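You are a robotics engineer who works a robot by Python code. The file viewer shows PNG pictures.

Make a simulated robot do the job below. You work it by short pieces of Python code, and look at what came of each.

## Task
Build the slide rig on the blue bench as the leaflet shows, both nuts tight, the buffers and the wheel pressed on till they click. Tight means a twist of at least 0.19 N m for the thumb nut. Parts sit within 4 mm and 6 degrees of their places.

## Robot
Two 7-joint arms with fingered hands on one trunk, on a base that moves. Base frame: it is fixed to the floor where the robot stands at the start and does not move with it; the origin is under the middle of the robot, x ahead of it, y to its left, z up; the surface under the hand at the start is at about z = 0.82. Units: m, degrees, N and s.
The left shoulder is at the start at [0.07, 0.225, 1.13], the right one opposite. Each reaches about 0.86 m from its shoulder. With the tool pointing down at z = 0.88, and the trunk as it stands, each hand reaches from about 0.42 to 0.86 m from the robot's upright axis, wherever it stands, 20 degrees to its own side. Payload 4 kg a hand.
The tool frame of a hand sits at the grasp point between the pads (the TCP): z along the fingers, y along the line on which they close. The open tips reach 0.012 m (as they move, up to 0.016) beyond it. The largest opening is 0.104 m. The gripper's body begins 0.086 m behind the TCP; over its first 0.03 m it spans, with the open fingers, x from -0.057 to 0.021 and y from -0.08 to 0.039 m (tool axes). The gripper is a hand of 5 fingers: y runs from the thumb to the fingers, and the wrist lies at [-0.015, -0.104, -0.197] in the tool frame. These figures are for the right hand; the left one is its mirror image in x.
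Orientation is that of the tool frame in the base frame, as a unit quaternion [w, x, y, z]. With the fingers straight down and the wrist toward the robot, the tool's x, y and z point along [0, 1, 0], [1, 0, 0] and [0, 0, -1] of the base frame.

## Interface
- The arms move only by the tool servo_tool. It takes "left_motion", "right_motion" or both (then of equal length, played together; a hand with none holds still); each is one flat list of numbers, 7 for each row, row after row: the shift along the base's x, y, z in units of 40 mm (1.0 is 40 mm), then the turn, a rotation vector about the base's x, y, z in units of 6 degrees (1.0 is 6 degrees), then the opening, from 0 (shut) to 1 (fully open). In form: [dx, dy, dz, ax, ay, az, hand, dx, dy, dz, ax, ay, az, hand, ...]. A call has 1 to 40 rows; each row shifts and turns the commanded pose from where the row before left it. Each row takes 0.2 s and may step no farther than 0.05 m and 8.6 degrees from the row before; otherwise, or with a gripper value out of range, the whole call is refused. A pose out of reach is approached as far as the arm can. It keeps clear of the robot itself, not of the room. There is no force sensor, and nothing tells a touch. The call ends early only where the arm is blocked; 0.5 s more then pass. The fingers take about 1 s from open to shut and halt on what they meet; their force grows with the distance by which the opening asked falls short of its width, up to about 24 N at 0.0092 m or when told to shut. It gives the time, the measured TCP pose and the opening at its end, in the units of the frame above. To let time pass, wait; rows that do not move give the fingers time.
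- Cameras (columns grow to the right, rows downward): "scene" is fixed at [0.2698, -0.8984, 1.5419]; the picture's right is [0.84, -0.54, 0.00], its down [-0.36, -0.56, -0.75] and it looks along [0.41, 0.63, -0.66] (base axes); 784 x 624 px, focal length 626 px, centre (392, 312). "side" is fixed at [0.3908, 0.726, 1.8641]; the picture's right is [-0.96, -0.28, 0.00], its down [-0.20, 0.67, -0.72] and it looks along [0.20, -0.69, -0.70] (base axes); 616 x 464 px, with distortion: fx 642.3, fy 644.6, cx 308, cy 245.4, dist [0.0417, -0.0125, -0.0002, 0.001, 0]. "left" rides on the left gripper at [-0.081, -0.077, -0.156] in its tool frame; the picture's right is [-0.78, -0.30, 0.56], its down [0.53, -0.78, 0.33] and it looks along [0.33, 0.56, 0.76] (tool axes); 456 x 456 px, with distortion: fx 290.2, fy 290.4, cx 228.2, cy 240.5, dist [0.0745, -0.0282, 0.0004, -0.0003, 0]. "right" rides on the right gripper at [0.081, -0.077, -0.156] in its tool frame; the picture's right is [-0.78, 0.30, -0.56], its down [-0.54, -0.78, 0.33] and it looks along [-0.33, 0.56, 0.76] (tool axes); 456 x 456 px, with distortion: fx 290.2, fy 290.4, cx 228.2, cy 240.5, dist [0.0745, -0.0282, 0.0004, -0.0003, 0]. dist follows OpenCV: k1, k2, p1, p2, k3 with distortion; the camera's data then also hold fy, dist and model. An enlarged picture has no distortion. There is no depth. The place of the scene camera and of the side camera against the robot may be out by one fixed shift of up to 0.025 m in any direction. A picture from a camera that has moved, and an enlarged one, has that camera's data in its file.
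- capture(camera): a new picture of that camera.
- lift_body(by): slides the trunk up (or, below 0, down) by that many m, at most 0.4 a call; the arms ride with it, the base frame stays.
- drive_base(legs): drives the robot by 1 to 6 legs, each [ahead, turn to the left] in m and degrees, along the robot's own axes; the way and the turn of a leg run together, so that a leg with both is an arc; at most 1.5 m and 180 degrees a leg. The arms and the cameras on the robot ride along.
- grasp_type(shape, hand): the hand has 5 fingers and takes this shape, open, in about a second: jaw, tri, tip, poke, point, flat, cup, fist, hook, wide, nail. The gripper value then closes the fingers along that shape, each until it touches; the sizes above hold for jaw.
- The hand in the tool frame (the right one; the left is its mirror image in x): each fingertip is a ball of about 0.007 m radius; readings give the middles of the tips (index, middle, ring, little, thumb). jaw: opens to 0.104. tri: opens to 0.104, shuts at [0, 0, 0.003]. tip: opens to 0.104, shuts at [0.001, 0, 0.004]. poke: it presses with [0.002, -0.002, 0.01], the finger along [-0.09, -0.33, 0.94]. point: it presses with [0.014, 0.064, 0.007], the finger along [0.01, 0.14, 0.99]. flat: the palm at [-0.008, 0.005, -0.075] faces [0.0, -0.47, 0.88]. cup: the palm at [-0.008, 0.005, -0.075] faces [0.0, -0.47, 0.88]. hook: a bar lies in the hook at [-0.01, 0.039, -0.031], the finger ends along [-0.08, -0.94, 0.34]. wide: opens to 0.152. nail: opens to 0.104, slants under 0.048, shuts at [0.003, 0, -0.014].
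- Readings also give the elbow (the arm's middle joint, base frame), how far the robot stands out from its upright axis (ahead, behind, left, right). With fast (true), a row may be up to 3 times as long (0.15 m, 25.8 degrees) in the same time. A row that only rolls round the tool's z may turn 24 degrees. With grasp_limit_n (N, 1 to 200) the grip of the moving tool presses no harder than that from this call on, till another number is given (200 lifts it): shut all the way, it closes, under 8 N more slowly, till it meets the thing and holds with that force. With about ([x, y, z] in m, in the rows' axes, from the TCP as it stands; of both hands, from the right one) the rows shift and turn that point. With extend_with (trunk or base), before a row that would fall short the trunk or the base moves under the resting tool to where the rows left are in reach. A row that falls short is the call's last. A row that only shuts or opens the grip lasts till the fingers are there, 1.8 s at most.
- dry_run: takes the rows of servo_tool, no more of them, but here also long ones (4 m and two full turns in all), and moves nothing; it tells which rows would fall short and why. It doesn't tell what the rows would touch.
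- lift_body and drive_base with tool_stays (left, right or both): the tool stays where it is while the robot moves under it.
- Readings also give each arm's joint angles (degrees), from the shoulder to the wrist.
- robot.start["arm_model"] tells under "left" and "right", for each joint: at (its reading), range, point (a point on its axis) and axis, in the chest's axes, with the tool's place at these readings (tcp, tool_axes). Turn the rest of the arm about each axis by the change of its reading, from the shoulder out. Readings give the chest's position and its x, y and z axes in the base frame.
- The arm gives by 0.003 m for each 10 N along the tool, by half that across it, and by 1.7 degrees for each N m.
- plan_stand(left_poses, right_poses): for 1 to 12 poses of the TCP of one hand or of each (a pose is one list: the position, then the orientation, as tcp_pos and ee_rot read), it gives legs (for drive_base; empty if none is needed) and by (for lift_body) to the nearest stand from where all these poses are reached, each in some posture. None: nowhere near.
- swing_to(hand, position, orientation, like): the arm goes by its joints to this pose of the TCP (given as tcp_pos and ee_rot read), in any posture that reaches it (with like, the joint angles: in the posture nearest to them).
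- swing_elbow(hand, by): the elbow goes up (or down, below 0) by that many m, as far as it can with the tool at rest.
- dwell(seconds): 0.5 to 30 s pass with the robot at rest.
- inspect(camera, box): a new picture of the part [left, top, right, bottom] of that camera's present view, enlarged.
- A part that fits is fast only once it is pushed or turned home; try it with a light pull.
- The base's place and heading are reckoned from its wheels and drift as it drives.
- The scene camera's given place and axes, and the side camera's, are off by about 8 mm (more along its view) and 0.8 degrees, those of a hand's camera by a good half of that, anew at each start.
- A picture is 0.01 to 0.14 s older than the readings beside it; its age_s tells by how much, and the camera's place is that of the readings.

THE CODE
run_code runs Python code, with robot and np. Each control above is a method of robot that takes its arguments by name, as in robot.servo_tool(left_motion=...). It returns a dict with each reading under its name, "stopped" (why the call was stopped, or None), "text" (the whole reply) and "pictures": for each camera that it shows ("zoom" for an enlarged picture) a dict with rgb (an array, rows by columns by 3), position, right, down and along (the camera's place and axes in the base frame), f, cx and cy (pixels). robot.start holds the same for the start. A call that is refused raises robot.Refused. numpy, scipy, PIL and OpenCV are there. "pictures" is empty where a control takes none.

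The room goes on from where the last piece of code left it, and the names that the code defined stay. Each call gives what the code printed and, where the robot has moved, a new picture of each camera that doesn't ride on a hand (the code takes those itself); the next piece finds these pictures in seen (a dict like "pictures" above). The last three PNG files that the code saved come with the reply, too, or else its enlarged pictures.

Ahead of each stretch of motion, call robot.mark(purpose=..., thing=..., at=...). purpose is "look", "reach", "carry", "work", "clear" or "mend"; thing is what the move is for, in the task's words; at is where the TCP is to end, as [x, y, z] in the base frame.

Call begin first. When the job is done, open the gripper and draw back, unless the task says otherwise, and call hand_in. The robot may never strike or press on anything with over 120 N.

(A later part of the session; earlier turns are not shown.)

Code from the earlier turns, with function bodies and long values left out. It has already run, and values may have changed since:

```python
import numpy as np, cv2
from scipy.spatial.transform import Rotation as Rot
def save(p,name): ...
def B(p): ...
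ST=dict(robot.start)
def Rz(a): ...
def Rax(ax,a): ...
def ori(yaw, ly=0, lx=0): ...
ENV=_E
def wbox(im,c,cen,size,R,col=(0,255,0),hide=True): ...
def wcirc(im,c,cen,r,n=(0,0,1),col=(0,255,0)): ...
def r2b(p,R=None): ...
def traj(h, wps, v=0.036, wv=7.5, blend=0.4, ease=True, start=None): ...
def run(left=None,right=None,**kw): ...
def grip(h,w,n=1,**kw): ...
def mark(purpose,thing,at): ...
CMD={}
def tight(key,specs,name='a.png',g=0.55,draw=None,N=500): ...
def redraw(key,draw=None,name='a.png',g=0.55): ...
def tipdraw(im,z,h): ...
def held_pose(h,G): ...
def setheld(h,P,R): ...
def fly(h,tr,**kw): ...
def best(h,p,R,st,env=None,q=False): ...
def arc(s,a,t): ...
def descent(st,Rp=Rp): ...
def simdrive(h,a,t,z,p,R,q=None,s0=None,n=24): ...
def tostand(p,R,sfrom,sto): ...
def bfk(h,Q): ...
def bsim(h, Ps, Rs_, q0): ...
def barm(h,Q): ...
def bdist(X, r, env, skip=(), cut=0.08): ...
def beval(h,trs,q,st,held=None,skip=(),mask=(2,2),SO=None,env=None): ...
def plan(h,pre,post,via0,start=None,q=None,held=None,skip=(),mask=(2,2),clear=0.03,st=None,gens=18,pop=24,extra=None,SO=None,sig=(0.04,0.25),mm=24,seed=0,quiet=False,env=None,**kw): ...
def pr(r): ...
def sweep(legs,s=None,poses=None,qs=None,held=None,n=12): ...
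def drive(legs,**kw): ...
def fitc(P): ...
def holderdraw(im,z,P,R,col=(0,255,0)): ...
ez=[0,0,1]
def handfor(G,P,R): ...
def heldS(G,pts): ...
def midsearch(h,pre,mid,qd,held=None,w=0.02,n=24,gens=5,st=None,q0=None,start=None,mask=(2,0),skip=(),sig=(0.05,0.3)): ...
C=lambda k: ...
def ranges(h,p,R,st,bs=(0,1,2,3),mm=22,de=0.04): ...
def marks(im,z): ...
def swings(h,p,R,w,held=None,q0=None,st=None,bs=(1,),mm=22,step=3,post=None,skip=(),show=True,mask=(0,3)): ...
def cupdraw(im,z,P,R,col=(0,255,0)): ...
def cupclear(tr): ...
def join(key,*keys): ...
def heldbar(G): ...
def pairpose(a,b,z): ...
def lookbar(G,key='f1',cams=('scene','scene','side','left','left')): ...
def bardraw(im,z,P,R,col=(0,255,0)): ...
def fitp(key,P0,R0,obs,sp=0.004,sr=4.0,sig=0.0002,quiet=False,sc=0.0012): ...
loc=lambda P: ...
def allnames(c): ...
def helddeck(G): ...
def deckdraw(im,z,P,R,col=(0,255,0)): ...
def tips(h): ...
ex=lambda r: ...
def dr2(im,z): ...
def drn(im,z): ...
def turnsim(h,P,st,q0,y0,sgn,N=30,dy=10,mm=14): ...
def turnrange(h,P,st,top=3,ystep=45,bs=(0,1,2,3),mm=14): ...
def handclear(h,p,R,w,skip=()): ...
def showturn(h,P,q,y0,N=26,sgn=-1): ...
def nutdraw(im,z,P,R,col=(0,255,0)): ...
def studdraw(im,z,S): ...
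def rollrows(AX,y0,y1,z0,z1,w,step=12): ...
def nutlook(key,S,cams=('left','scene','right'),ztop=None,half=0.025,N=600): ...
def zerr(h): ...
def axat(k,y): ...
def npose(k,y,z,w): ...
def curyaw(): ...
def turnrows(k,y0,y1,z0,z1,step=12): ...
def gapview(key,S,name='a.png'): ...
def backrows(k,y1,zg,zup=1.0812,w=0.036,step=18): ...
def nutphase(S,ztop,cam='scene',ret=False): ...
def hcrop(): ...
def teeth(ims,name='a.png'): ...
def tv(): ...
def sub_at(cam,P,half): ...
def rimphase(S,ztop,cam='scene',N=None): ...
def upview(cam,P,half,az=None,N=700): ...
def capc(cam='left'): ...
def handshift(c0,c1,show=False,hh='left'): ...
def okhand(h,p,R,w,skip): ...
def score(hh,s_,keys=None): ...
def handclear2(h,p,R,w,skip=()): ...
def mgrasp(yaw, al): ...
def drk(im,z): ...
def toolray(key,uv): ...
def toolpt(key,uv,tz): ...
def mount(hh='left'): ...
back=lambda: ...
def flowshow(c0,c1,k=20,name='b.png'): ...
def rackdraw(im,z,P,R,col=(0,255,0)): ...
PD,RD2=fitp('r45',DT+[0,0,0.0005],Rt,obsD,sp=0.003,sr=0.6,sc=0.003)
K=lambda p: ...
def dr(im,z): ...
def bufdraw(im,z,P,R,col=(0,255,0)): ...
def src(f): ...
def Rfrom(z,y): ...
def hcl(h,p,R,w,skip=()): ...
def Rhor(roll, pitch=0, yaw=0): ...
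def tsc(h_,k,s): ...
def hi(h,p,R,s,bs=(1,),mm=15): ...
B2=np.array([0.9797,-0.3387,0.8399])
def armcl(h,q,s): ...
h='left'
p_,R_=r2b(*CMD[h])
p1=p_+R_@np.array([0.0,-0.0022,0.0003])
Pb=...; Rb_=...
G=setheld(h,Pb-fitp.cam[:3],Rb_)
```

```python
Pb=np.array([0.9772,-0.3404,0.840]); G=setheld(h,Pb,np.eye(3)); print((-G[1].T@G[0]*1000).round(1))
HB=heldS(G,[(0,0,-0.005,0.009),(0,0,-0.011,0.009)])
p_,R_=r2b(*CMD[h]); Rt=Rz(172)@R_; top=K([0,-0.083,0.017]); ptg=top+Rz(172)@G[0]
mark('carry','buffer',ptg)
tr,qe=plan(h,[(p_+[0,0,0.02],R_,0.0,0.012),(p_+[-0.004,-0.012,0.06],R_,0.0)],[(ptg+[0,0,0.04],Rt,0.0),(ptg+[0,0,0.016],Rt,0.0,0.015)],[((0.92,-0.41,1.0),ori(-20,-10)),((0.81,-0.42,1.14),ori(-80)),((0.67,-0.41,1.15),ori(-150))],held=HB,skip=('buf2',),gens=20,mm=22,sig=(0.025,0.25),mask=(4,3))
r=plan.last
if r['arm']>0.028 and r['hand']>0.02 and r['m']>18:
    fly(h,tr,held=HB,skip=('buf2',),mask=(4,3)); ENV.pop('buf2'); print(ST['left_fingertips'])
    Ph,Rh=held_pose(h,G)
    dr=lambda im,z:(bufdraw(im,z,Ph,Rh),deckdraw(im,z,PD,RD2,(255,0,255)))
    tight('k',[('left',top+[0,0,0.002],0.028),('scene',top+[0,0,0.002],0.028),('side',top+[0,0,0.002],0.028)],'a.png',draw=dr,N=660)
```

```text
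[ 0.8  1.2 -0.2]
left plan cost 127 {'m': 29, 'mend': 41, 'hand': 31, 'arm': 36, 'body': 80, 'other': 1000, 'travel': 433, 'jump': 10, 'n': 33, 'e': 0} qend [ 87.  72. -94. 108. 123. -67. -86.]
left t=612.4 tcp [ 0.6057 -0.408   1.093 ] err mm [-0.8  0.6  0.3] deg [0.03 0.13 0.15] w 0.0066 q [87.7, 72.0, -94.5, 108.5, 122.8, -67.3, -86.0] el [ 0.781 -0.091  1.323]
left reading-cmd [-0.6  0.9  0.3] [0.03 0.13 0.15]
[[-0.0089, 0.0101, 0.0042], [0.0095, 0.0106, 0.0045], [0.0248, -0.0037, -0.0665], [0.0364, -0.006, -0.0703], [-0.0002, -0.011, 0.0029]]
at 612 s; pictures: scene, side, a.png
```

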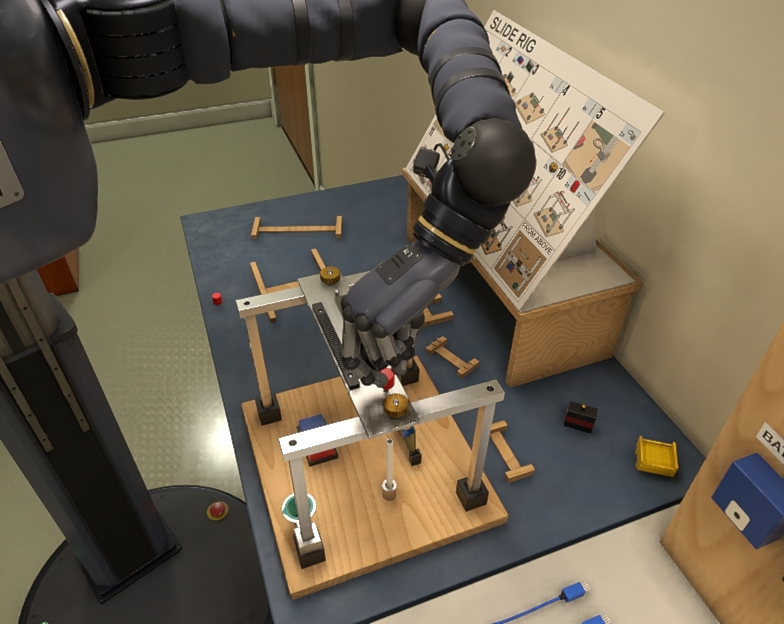

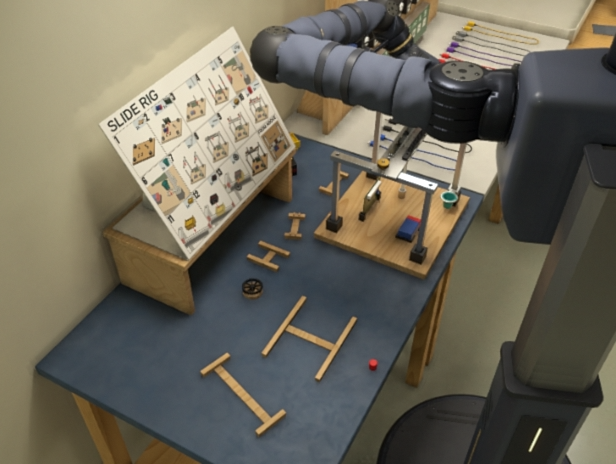

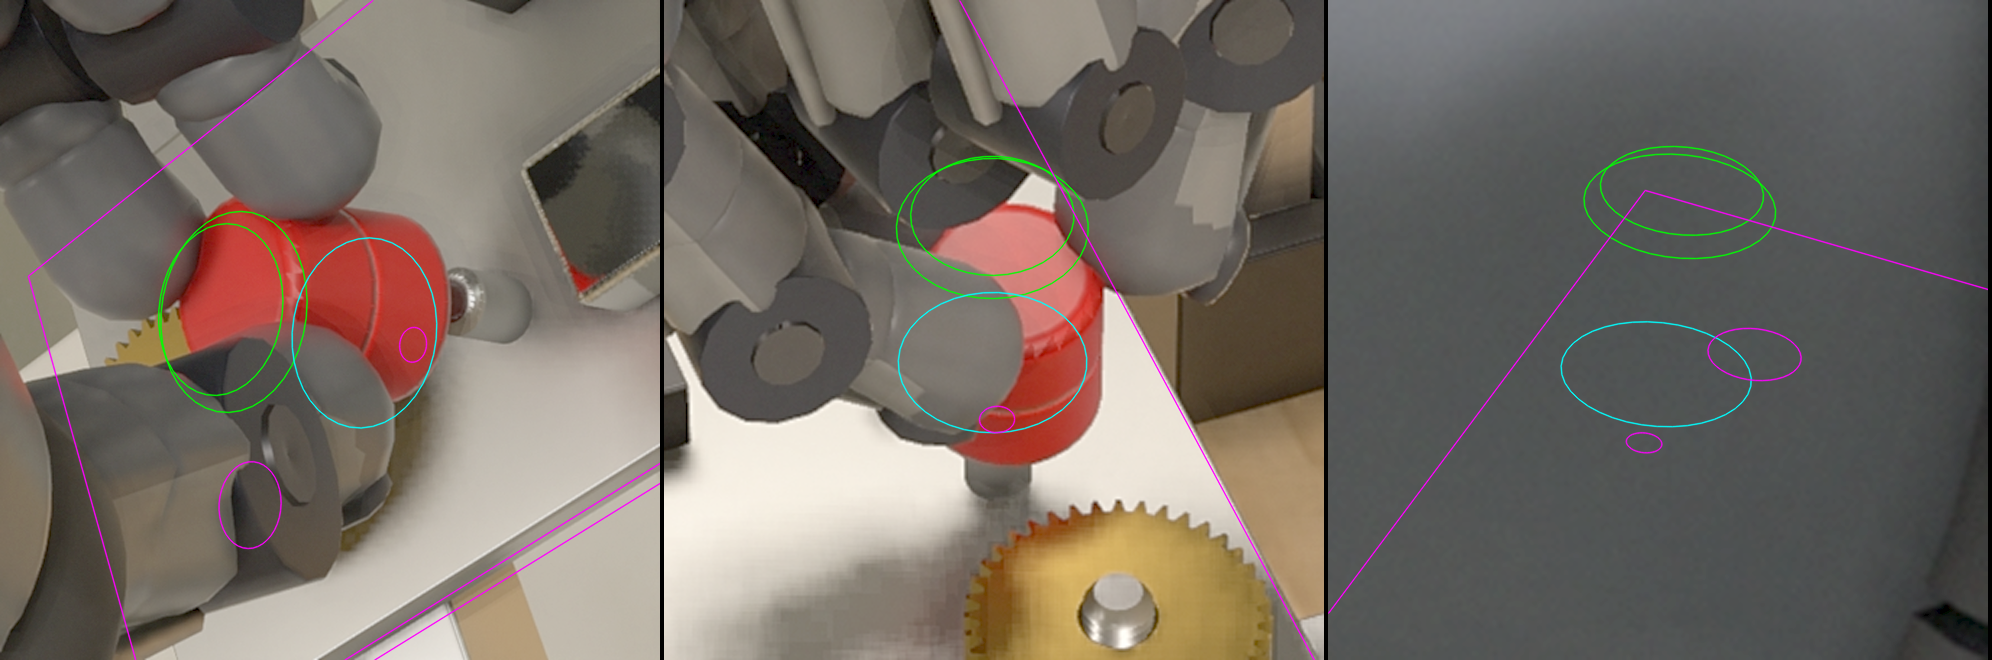

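```python
tight('k',[('left',top+[-0.003,0.003,-0.002],0.024),('scene',top+[0,0,0.002],0.021)],'a.png',N=950)
print(ST['left_grip_width'], robot.dwell.__doc__ if False else '')
```

```text
0.0066
at 612 s; pictures: a.png
```

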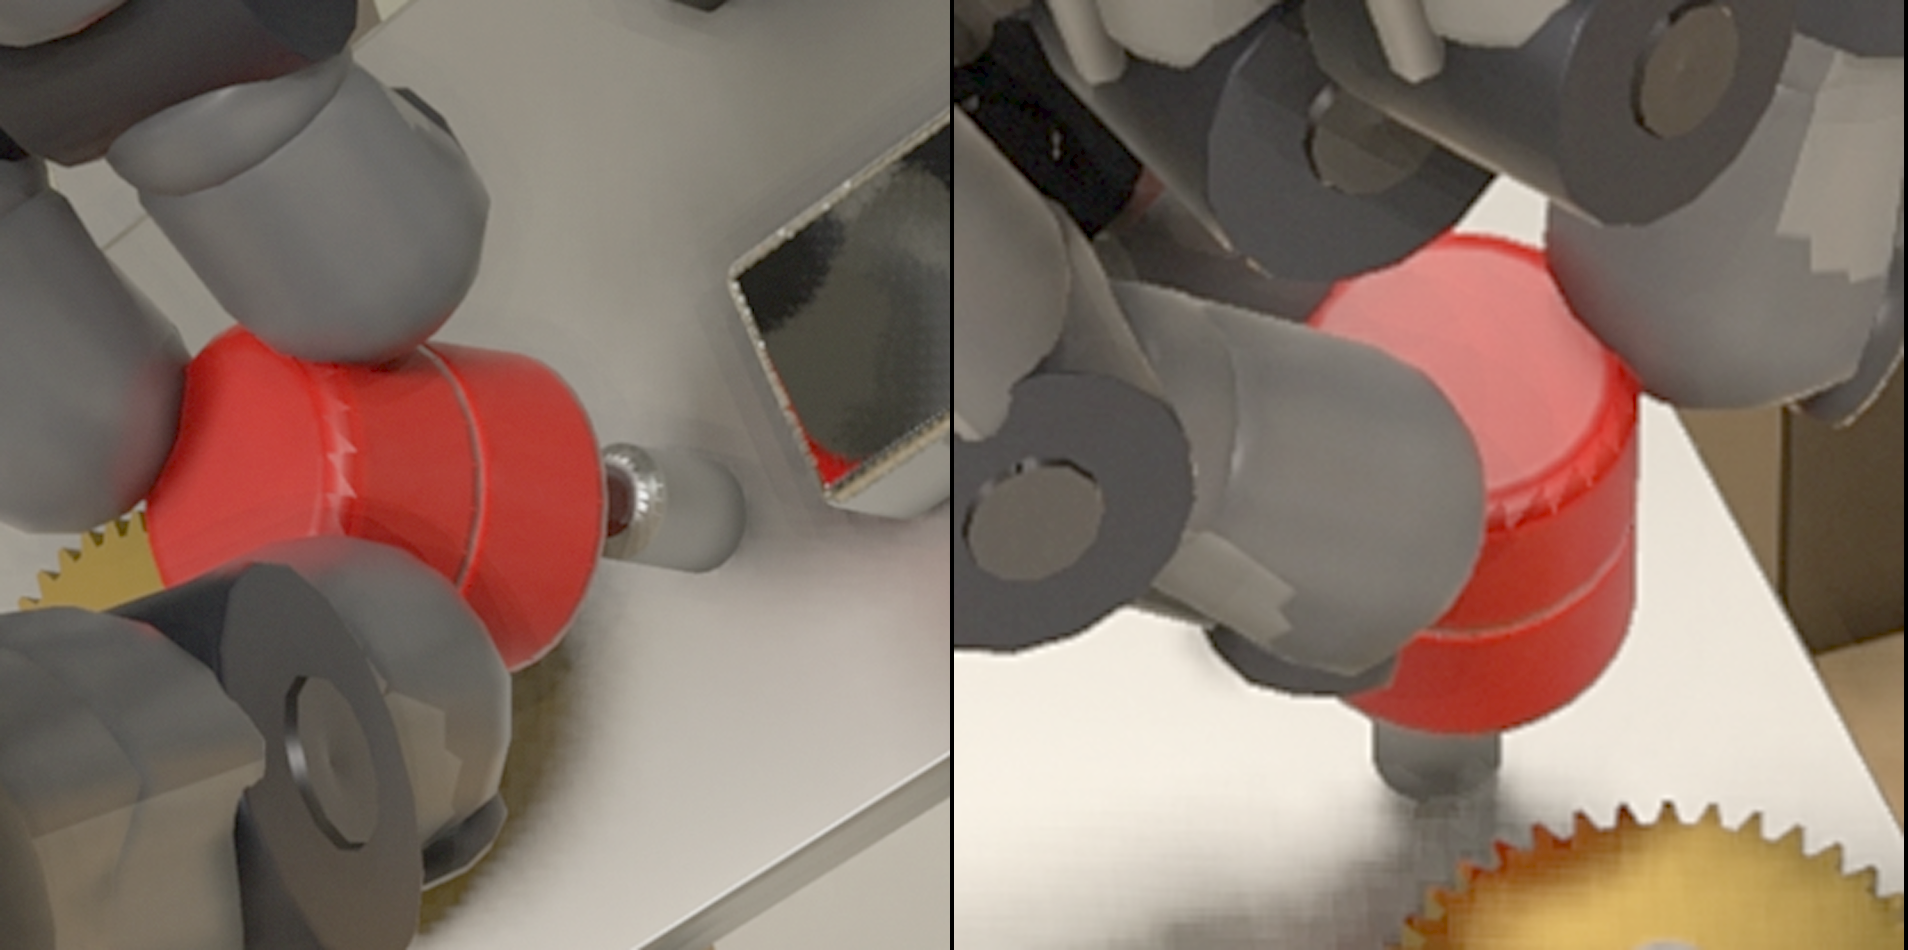

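```python
obs=[('k',K([0,-0.083,0.008]),(612,501)),('k',K([-0.0062,-0.0723,0.008]),(734,273)),('k',K([0.0062,-0.0723,0.008]),(830,494)),
 ('c',(0,0,0),(0,0,1),0.0069,(322,450),(305,378),(1606,395),(1570,460),(1500,492),(1480,248),(1340,305),(150,520)),
 ('c',(0,0,-0.009),(0,0,1),0.0081,(482,490),(462,385),(466,575),(1450,636),(1550,618),(1615,565)),
 ('c',(0,0,-0.0168),(0,0,1),0.0078,(604,500),(575,395),(570,622),(1460,733),(1560,709),(1370,710)),
 ('y',(0,0,0),(0,0,1),0.0081,(1638,450),(1636,570),(470,346))]
Pf,Rf=fitp('k',Ph,Rh,obs,sp=0.005,sr=5,sc=0.006); cam=fitp.cam[:3].copy()
bot=Pf-Rf[:,2]*0.017; print('bottom - pin top',((bot-K([0,-0.083,0.008]))*1000).round(1),'axis',Rf[:,2].round(3))
def dr(im,z):
    o=cam if z['cam']=='left' else 0
    bufdraw(im,z,Pf-o,Rf); wcirc(im,z,K([0,-0.083,0.008])-o,0.0015,col=(255,0,255)); wcirc(im,z,K([0,-0.083,0.0])-o,0.0029,col=(255,0,255)); wbox(im,z,K([0,0,0.004])-o,[0.013,0.144,0.008],RD2,(255,0,255)); deckdraw(im,z,PD-o,RD2,(255,0,255))
redraw('k',dr)
```

```text
fit [ 0.6044 -0.4146  1.0915] d mm [-0.7 -5.5 -1.5] deg [ 8.2 -4.1 -0. ] sd [0.1 0.1 0.1] [0.6 0.9 5. ] cams [ 0.5 -6.9 -1.3  0.   0.   0. ] 
  res [-0.4  0.   0.2  0.3  0.2 -0.3  0.3 -0.  -0.1  0.  -0.  -0.2 -0.1 -0.3 -0.4 -0.8 -0.4 -0.2 -0.2 -0.1 -0.3 -0.1 -0.1  0.  -0.   0.1 -0.1  0.1 -0.2 -0.2 -0.3 -0.3]
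bottom - pin top [ 0.2 -2.8  6.8] axis [-0.07  -0.143  0.987]
at 612 s; pictures: a.png
```

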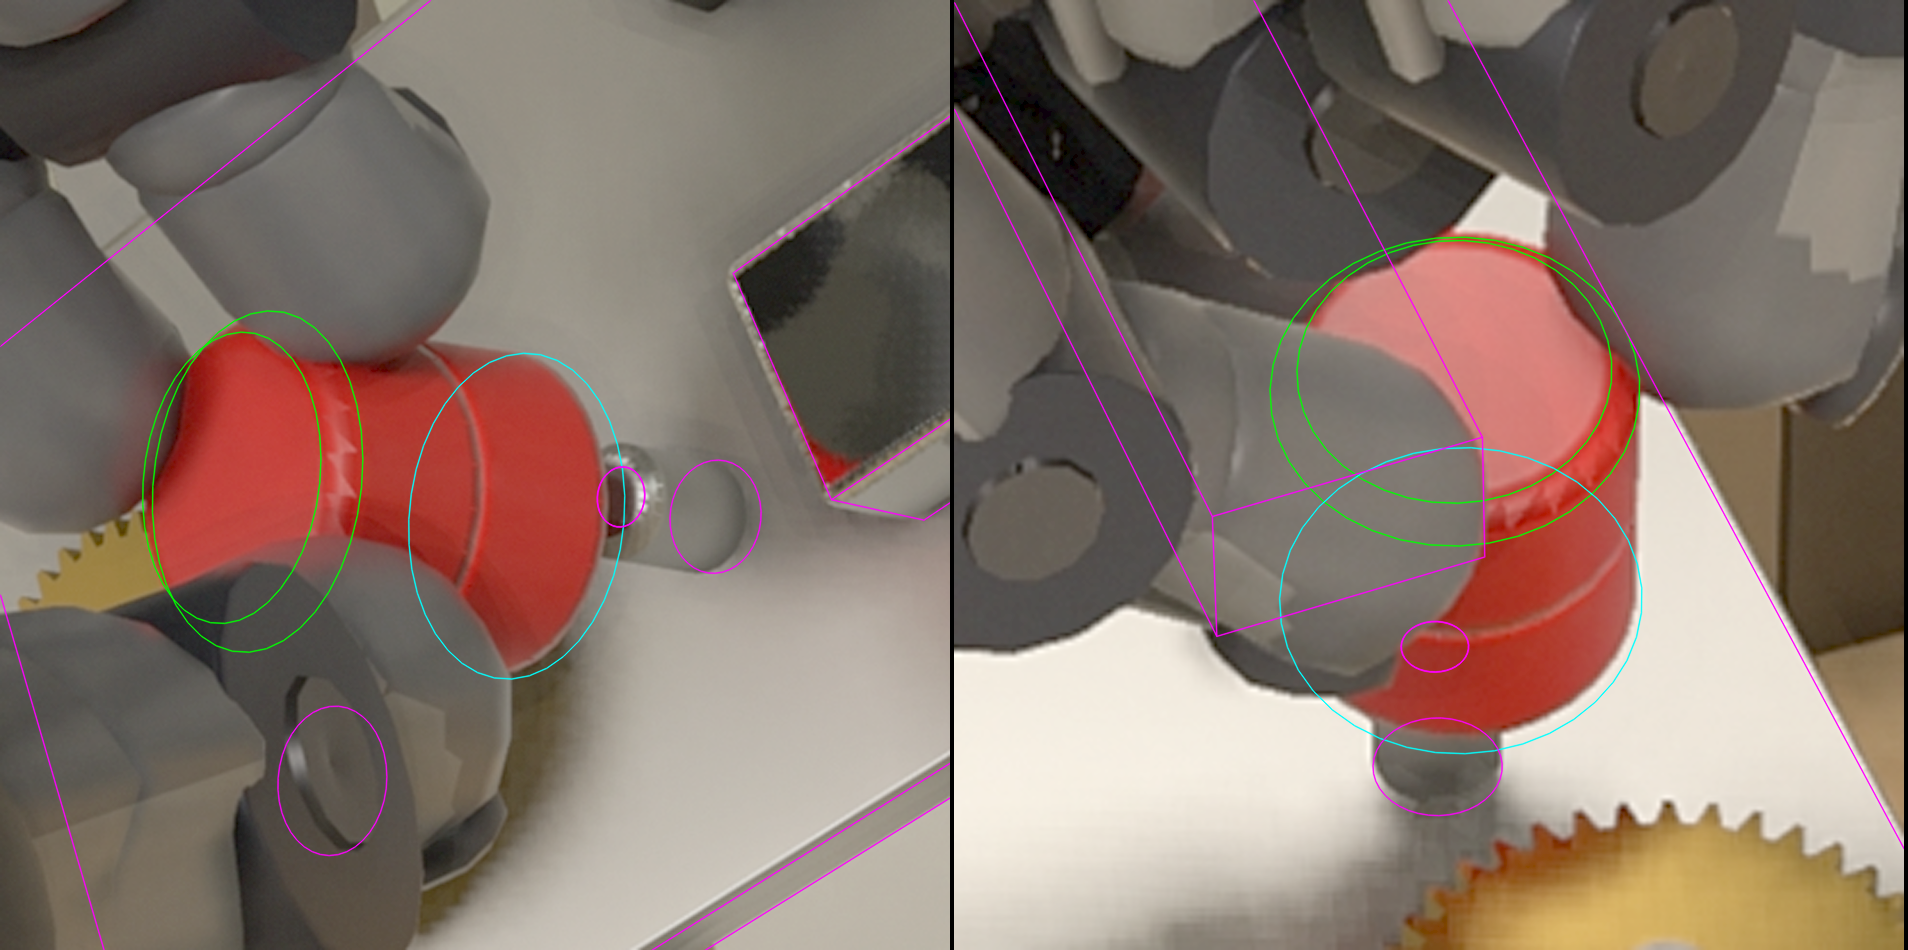

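```python
def minrot(a,b):
    a=np.array(a,float)/np.linalg.norm(a); b=np.array(b,float)/np.linalg.norm(b); v=np.cross(a,b); s=np.linalg.norm(v)
    return np.eye(3) if s<1e-9 else Rot.from_rotvec(v/s*np.arctan2(s,a@b)).as_matrix()
# work in 'reading' space: real = reading + cam
G=setheld(h,Pf-cam,Rf); Rn=minrot(Rf[:,2],ez)@Rf; pinR=K([0,-0.083,0.008])
Pn=pinR+[0,0,0.0168+0.0022]; p1,R1=handfor(G,Pn-cam,Rn)
tr=traj(h,[(p1,R1,0.0,0.004)],wv=3); print(len(tr),handclear2(h,p1+cam,R1,0.007,('deck',))); run(left=tr); print(ST['left_grip_width'])
def drb(P,R,o,side=-1):
    def dr(im,z):
        oo=o if z['cam']=='left' else 0
        n=R[:,2]; wcirc(im,z,P-oo,0.0069,n); wcirc(im,z,P-oo-n*0.009,0.0081,n,(255,255,0)); wcirc(im,z,P-oo-n*0.0168,0.0078,n,(0,255,255))
        wcirc(im,z,K([0,side*0.083,0.0005])-oo,0.0029,col=(255,0,255)); wbox(im,z,K([0,0,0.004])-oo,[0.013,0.144,0.008],RD2,(255,0,255))
    return dr
tight('k',[('left',top-cam+[0,0,-0.002],0.024),('scene',top+[0,0,0.0],0.021)],'a.png',N=950,draw=drb(Pn,Rn,cam))
```

```text
13 5:nutR
left t=615.1 tcp [ 0.6079 -0.402   1.0887] err mm [0.6 1.1 0.6] deg [ 0.31 -0.14  0.22] w 0.0066 q [83.9, 77.8, -93.3, 111.4, 126.6, -60.6, -96.0] el [ 0.778 -0.054  1.323]
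0.0066
at 615 s; pictures: scene, side, a.png
```

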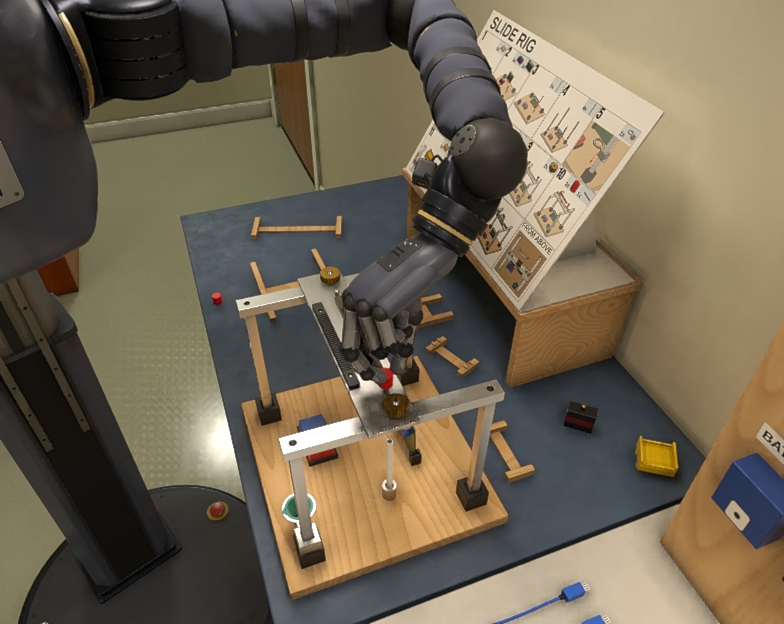

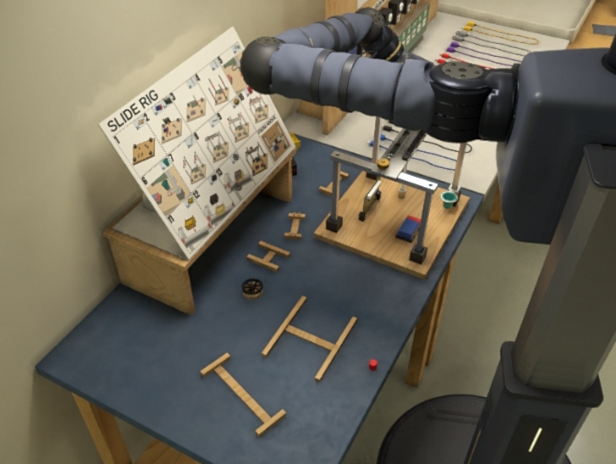

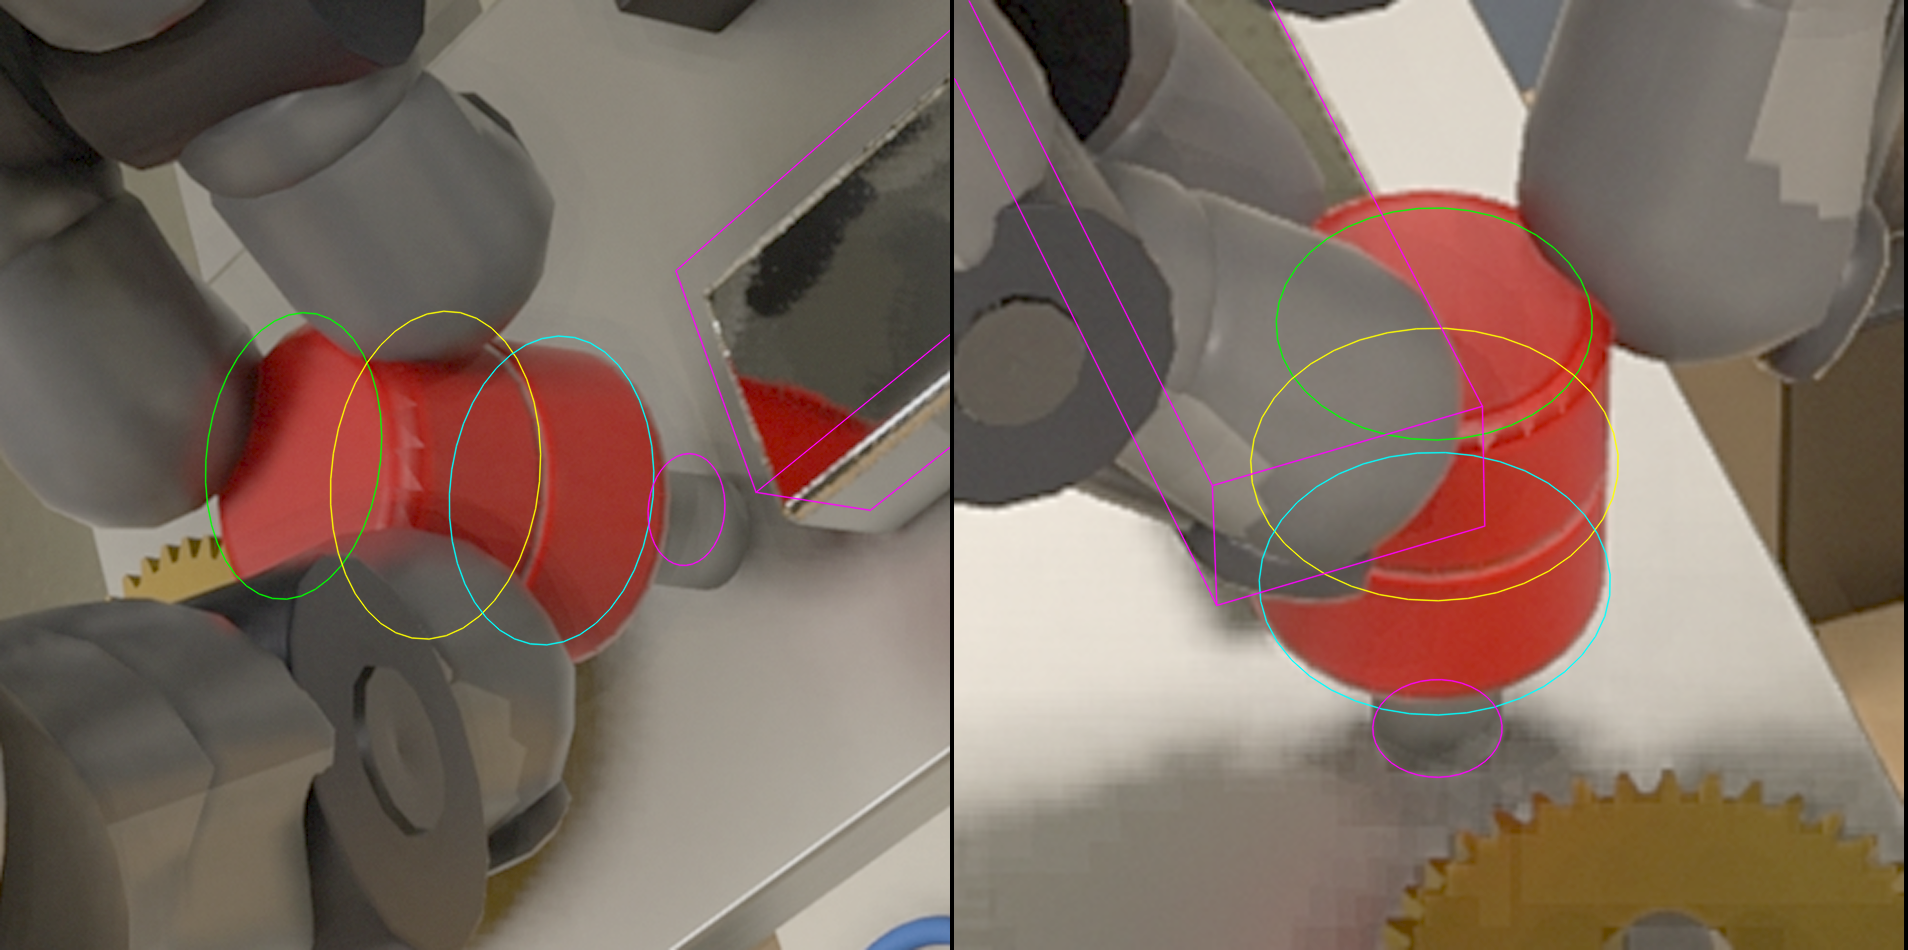

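```python
obs=[('k',K([-0.0062,-0.0723,0.008]),(709,294)),('k',K([0.0062,-0.0723,0.008]),(785,512)),
 ('c',(0,0,0),(0,0,1),0.0069,(388,450),(375,385),(1582,320),(1550,385),(1480,415),(1440,204),(1340,228),(222,530)),
 ('c',(0,0,-0.009),(0,0,1),0.0081,(549,480),(522,380),(533,570),(1400,574),(1510,567),(1585,517)),
 ('c',(0,0,-0.0168),(0,0,1),0.0078,(666,490),(636,392),(630,622),(1435,698),(1540,670),(1320,668)),
 ('y',(0,0,0),(0,0,1),0.0081,(1609,400),(1606,530),(540,345))]
Pf,Rf=fitp('k',Pn,Rn,obs,sp=0.003,sr=3,sc=0.006); cam=fitp.cam[:3].copy()
bot=Pf-Rf[:,2]*0.0168; print('bottom - pin top',((bot-pinR)*1000).round(1),'axis',Rf[:,2].round(3))
redraw('k',drb(Pf,Rf,cam))
```

```text
fit [ 0.605  -0.4096  1.0883] d mm [-0.4 -0.3  1.3] deg [ 0.3 -0.4  0. ] sd [0.1 0.1 0.1] [0.6 0.8 3. ] cams [-1.  -7.4  0.   0.   0.   0. ] 
  res [ 0.2  0.2 -0.3  0.   0.1 -0.1 -0.1 -0.1 -0.2  0.1 -0.2 -0.5 -0.6 -0.2 -0.  -0.3  0.  -0.5 -0.2 -0.1  0.1 -0.   0.2 -0.1 -0.  -0.1 -0.2 -0.3 -0.2]
bottom - pin top [-0.3 -0.2  3.5] axis [-0.006 -0.006  1.   ]
at 615 s; pictures: a.png
```

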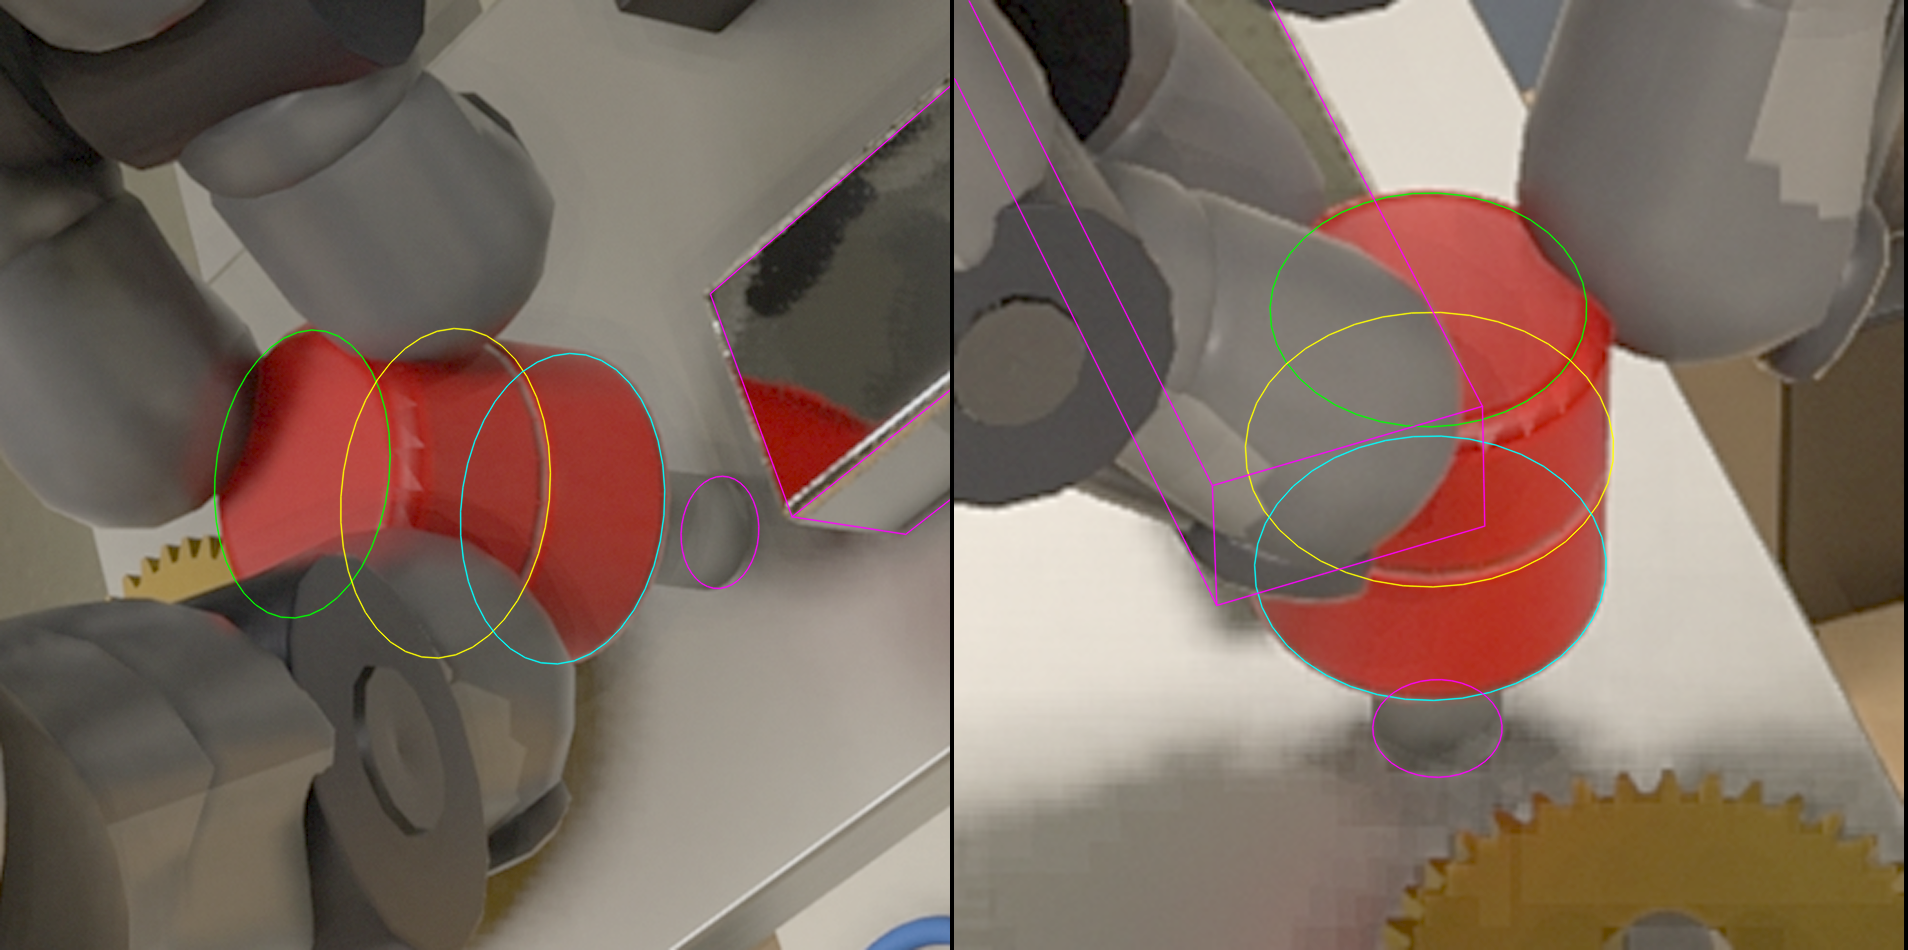

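```python
p_,R_=r2b(*CMD[h]); z0b=zerr(h); pA=p_+[0.0003,0.0002,0]
mark('work','buffer',pA-[0,0,0.0115])
run(left=[(pA-[0,0,d],R_,0.0) for d in (0.0015,0.0035,0.0055,0.0075,0.0095,0.0115)]); print(ST['left_grip_width'],z0b,zerr(h),ST['left_fingertips'])
Ps=K([0,-0.083,0.0168])
tight('k',[('left',top-cam+[0,0,-0.006],0.024),('scene',top+[0,0,-0.004],0.021)],'a.png',N=950,draw=drb(Ps,np.eye(3),cam))
```

```text
left t=616.7 tcp [ 0.6083 -0.4014  1.0791] err mm [0.7 1.5 2.5] deg [ 0.32 -0.32  0.09] w 0.0066 q [82.6, 77.6, -93.7, 111.0, 126.3, -59.5, -97.2] el [ 0.776 -0.054  1.316]
0.0066 0.7420878479179235 1.7493911778139932 [[-0.0089, 0.0101, 0.0042], [0.0095, 0.0106, 0.0045], [0.0248, -0.0037, -0.0665], [0.0364, -0.006, -0.0703], [-0.0002, -0.011, 0.0029]]
at 617 s; pictures: scene, side, a.png
```

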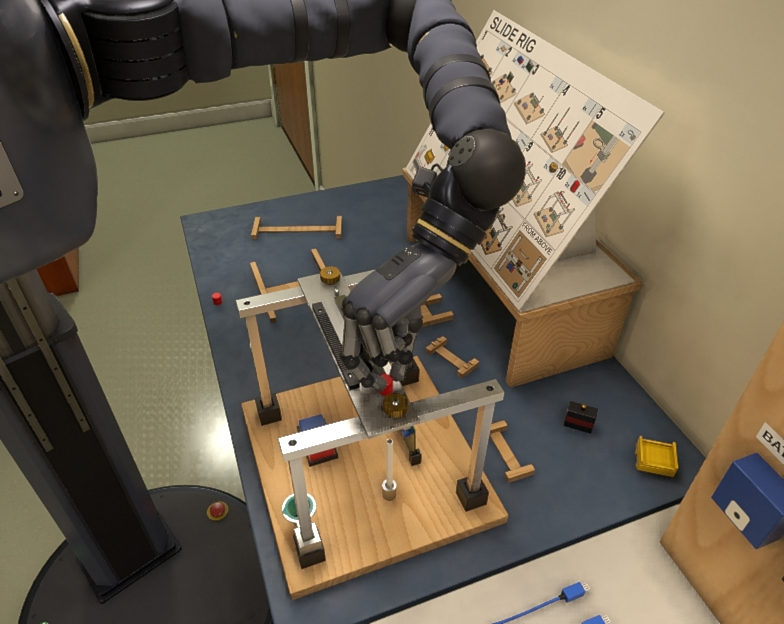

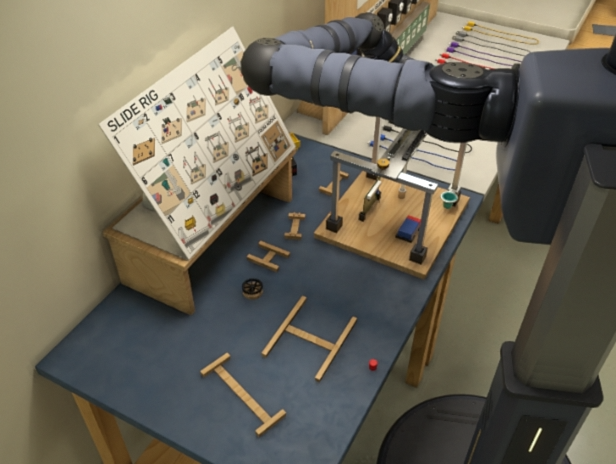

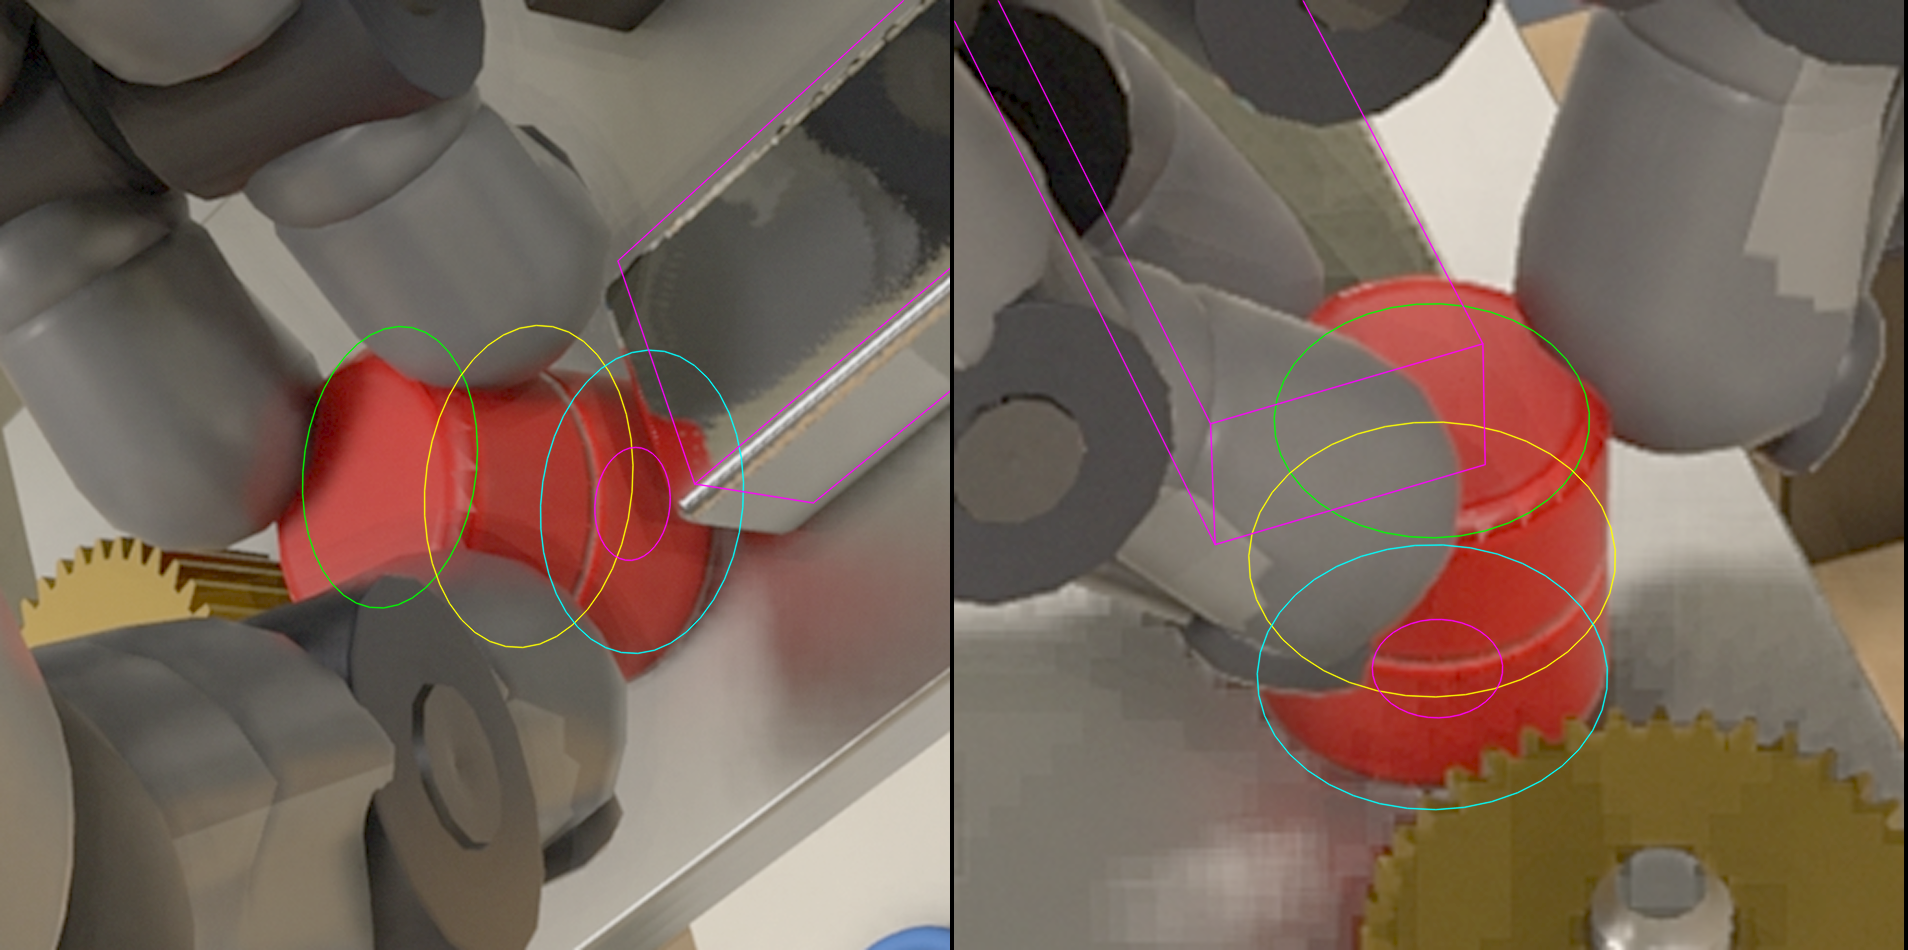

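```python
p_,R_=r2b(*CMD[h])
run(left=[(p_-[0,0,d],R_,0.0) for d in (0.0015,0.003,0.004)]); print(ST['left_grip_width'],zerr(h),ST['left_fingertips'])
tight('k',[('left',top-cam+[0,0,-0.006],0.024),('scene',top+[0,0,-0.004],0.021)],'a.png',N=950,draw=drb(Ps,np.eye(3),cam))
```

```text
left t=617.5 tcp [ 0.6073 -0.4028  1.0774] err mm [-0.3  0.   4.8] deg [-0.1  -0.13  0.07] w 0.0069 q [82.2, 77.5, -93.7, 110.8, 126.4, -59.2, -97.7] el [ 0.779 -0.052  1.317]
0.0069 5.1487775952828345 [[-0.0089, 0.0101, 0.0042], [0.0091, 0.0109, 0.0029], [0.0248, -0.0037, -0.0665], [0.0364, -0.006, -0.0703], [-0.0002, -0.011, 0.0029]]
at 618 s; pictures: scene, side, a.png
```

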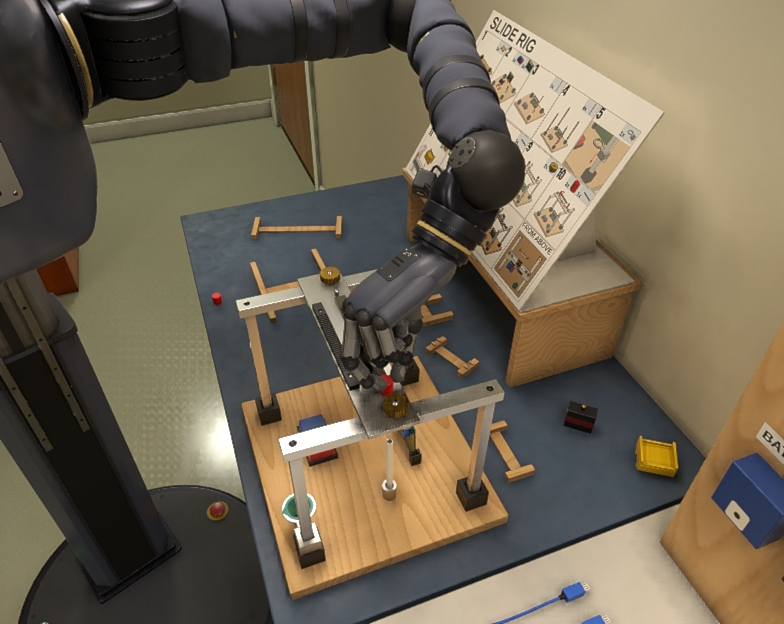

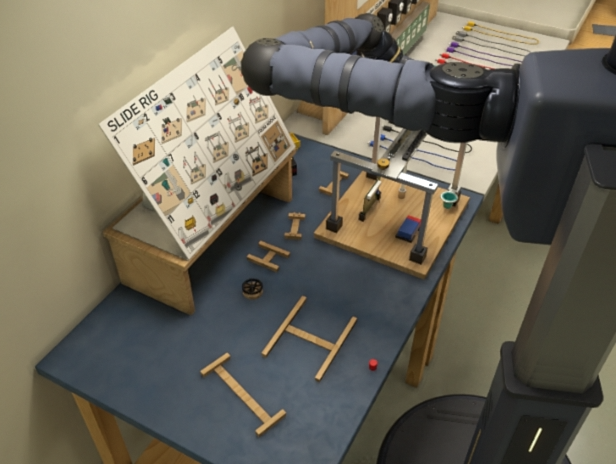

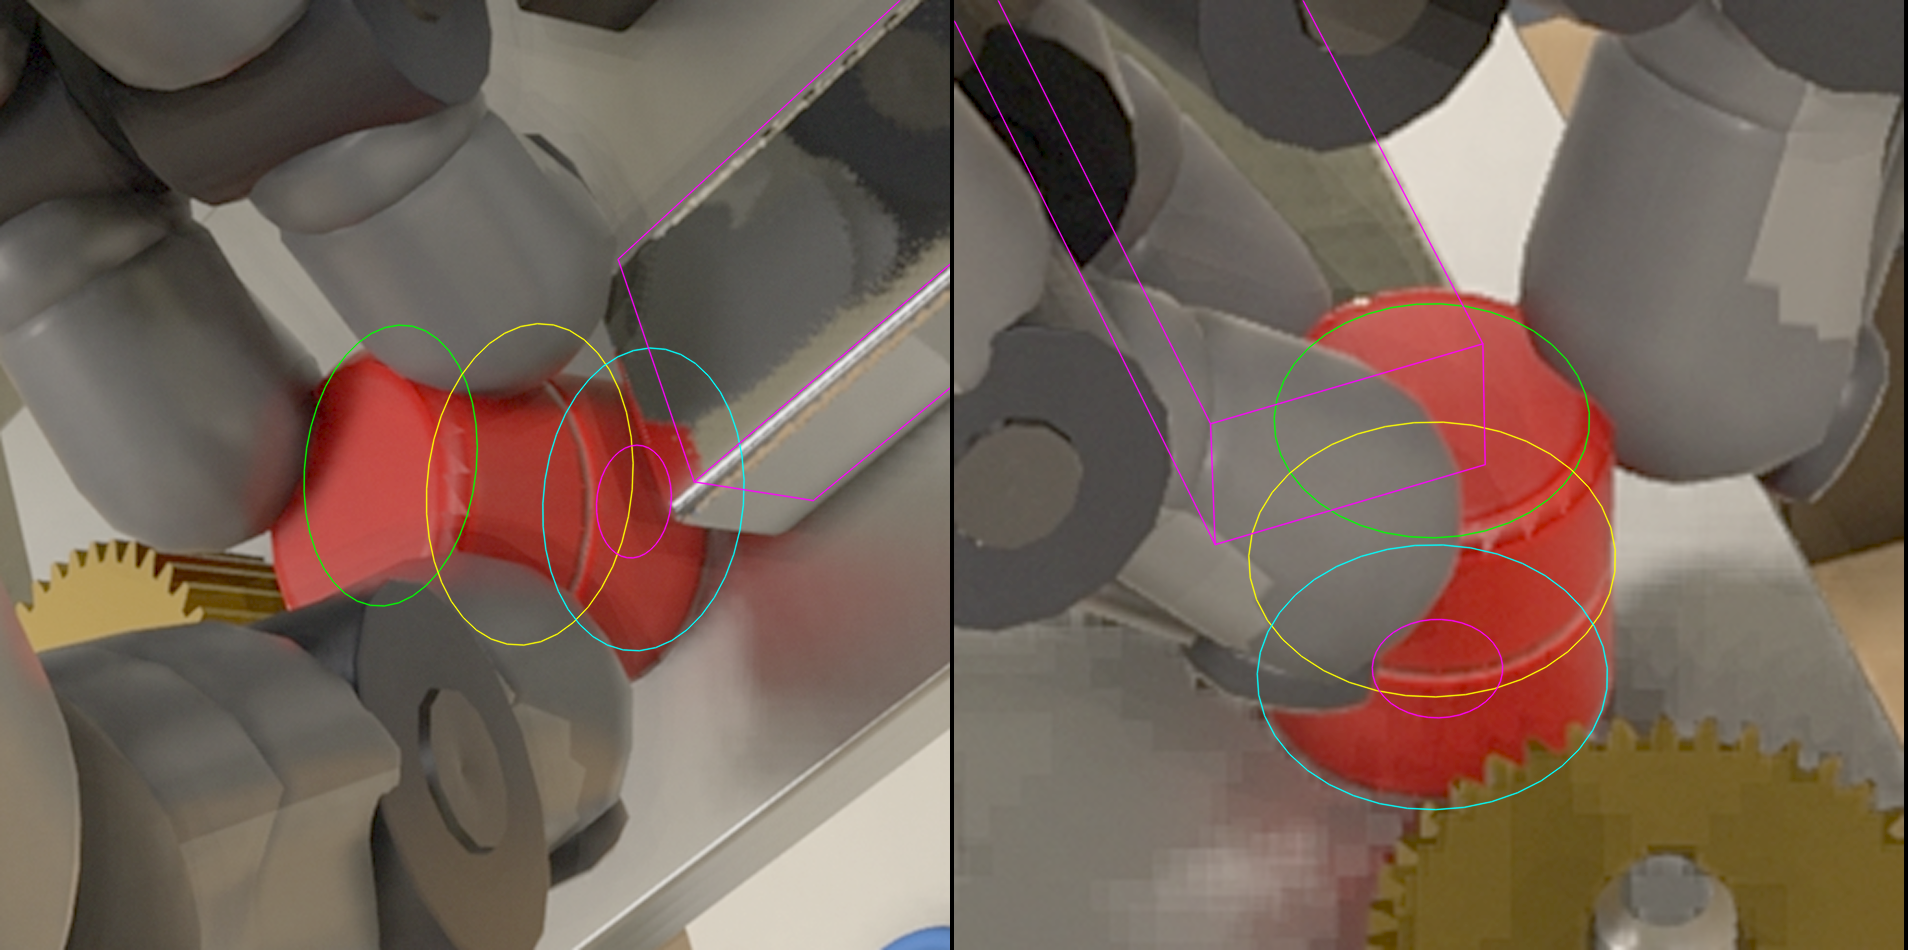

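```python
p_,R_=r2b(*CMD[h]); c_=p_+R_@np.array([0,0,0.003]); L=[]
for f in (0.25,0.5,0.75,1.0):
    Rr=Rax([1,0,0],9*f); L.append((c_+Rr@(p_-c_)-[0,0,0.0035*f],Rr@R_,0.0))
print((L[-1][1][:,2]).round(3))
run(left=L,grasp_limit_n=14); print(ST['left_grip_width'],zerr(h),ST['left_fingertips'])
tight('k',[('left',top-cam+[0,0,-0.006],0.024),('scene',top+[0,0,-0.004],0.021)],'a.png',N=950,draw=drb(Ps,np.eye(3),cam))
```

```text
[-0.068 -0.162 -0.985]
left t=618.7 tcp [ 0.6061 -0.4033  1.0778] err mm [-1.5  0.   8.6] deg [-0.4   0.09  0.26] w 0.0083 q [85.6, 72.5, -96.7, 106.0, 127.3, -65.5, -91.5] el [ 0.78  -0.085  1.321]
0.0083 8.50684230390016 [[-0.0076, 0.0086, 0.0048], [0.0091, 0.0103, 0.0031], [0.0248, -0.0037, -0.0665], [0.0364, -0.006, -0.0703], [-0.0004, -0.0116, 0.0018]]
at 619 s; pictures: scene, side, a.png
```

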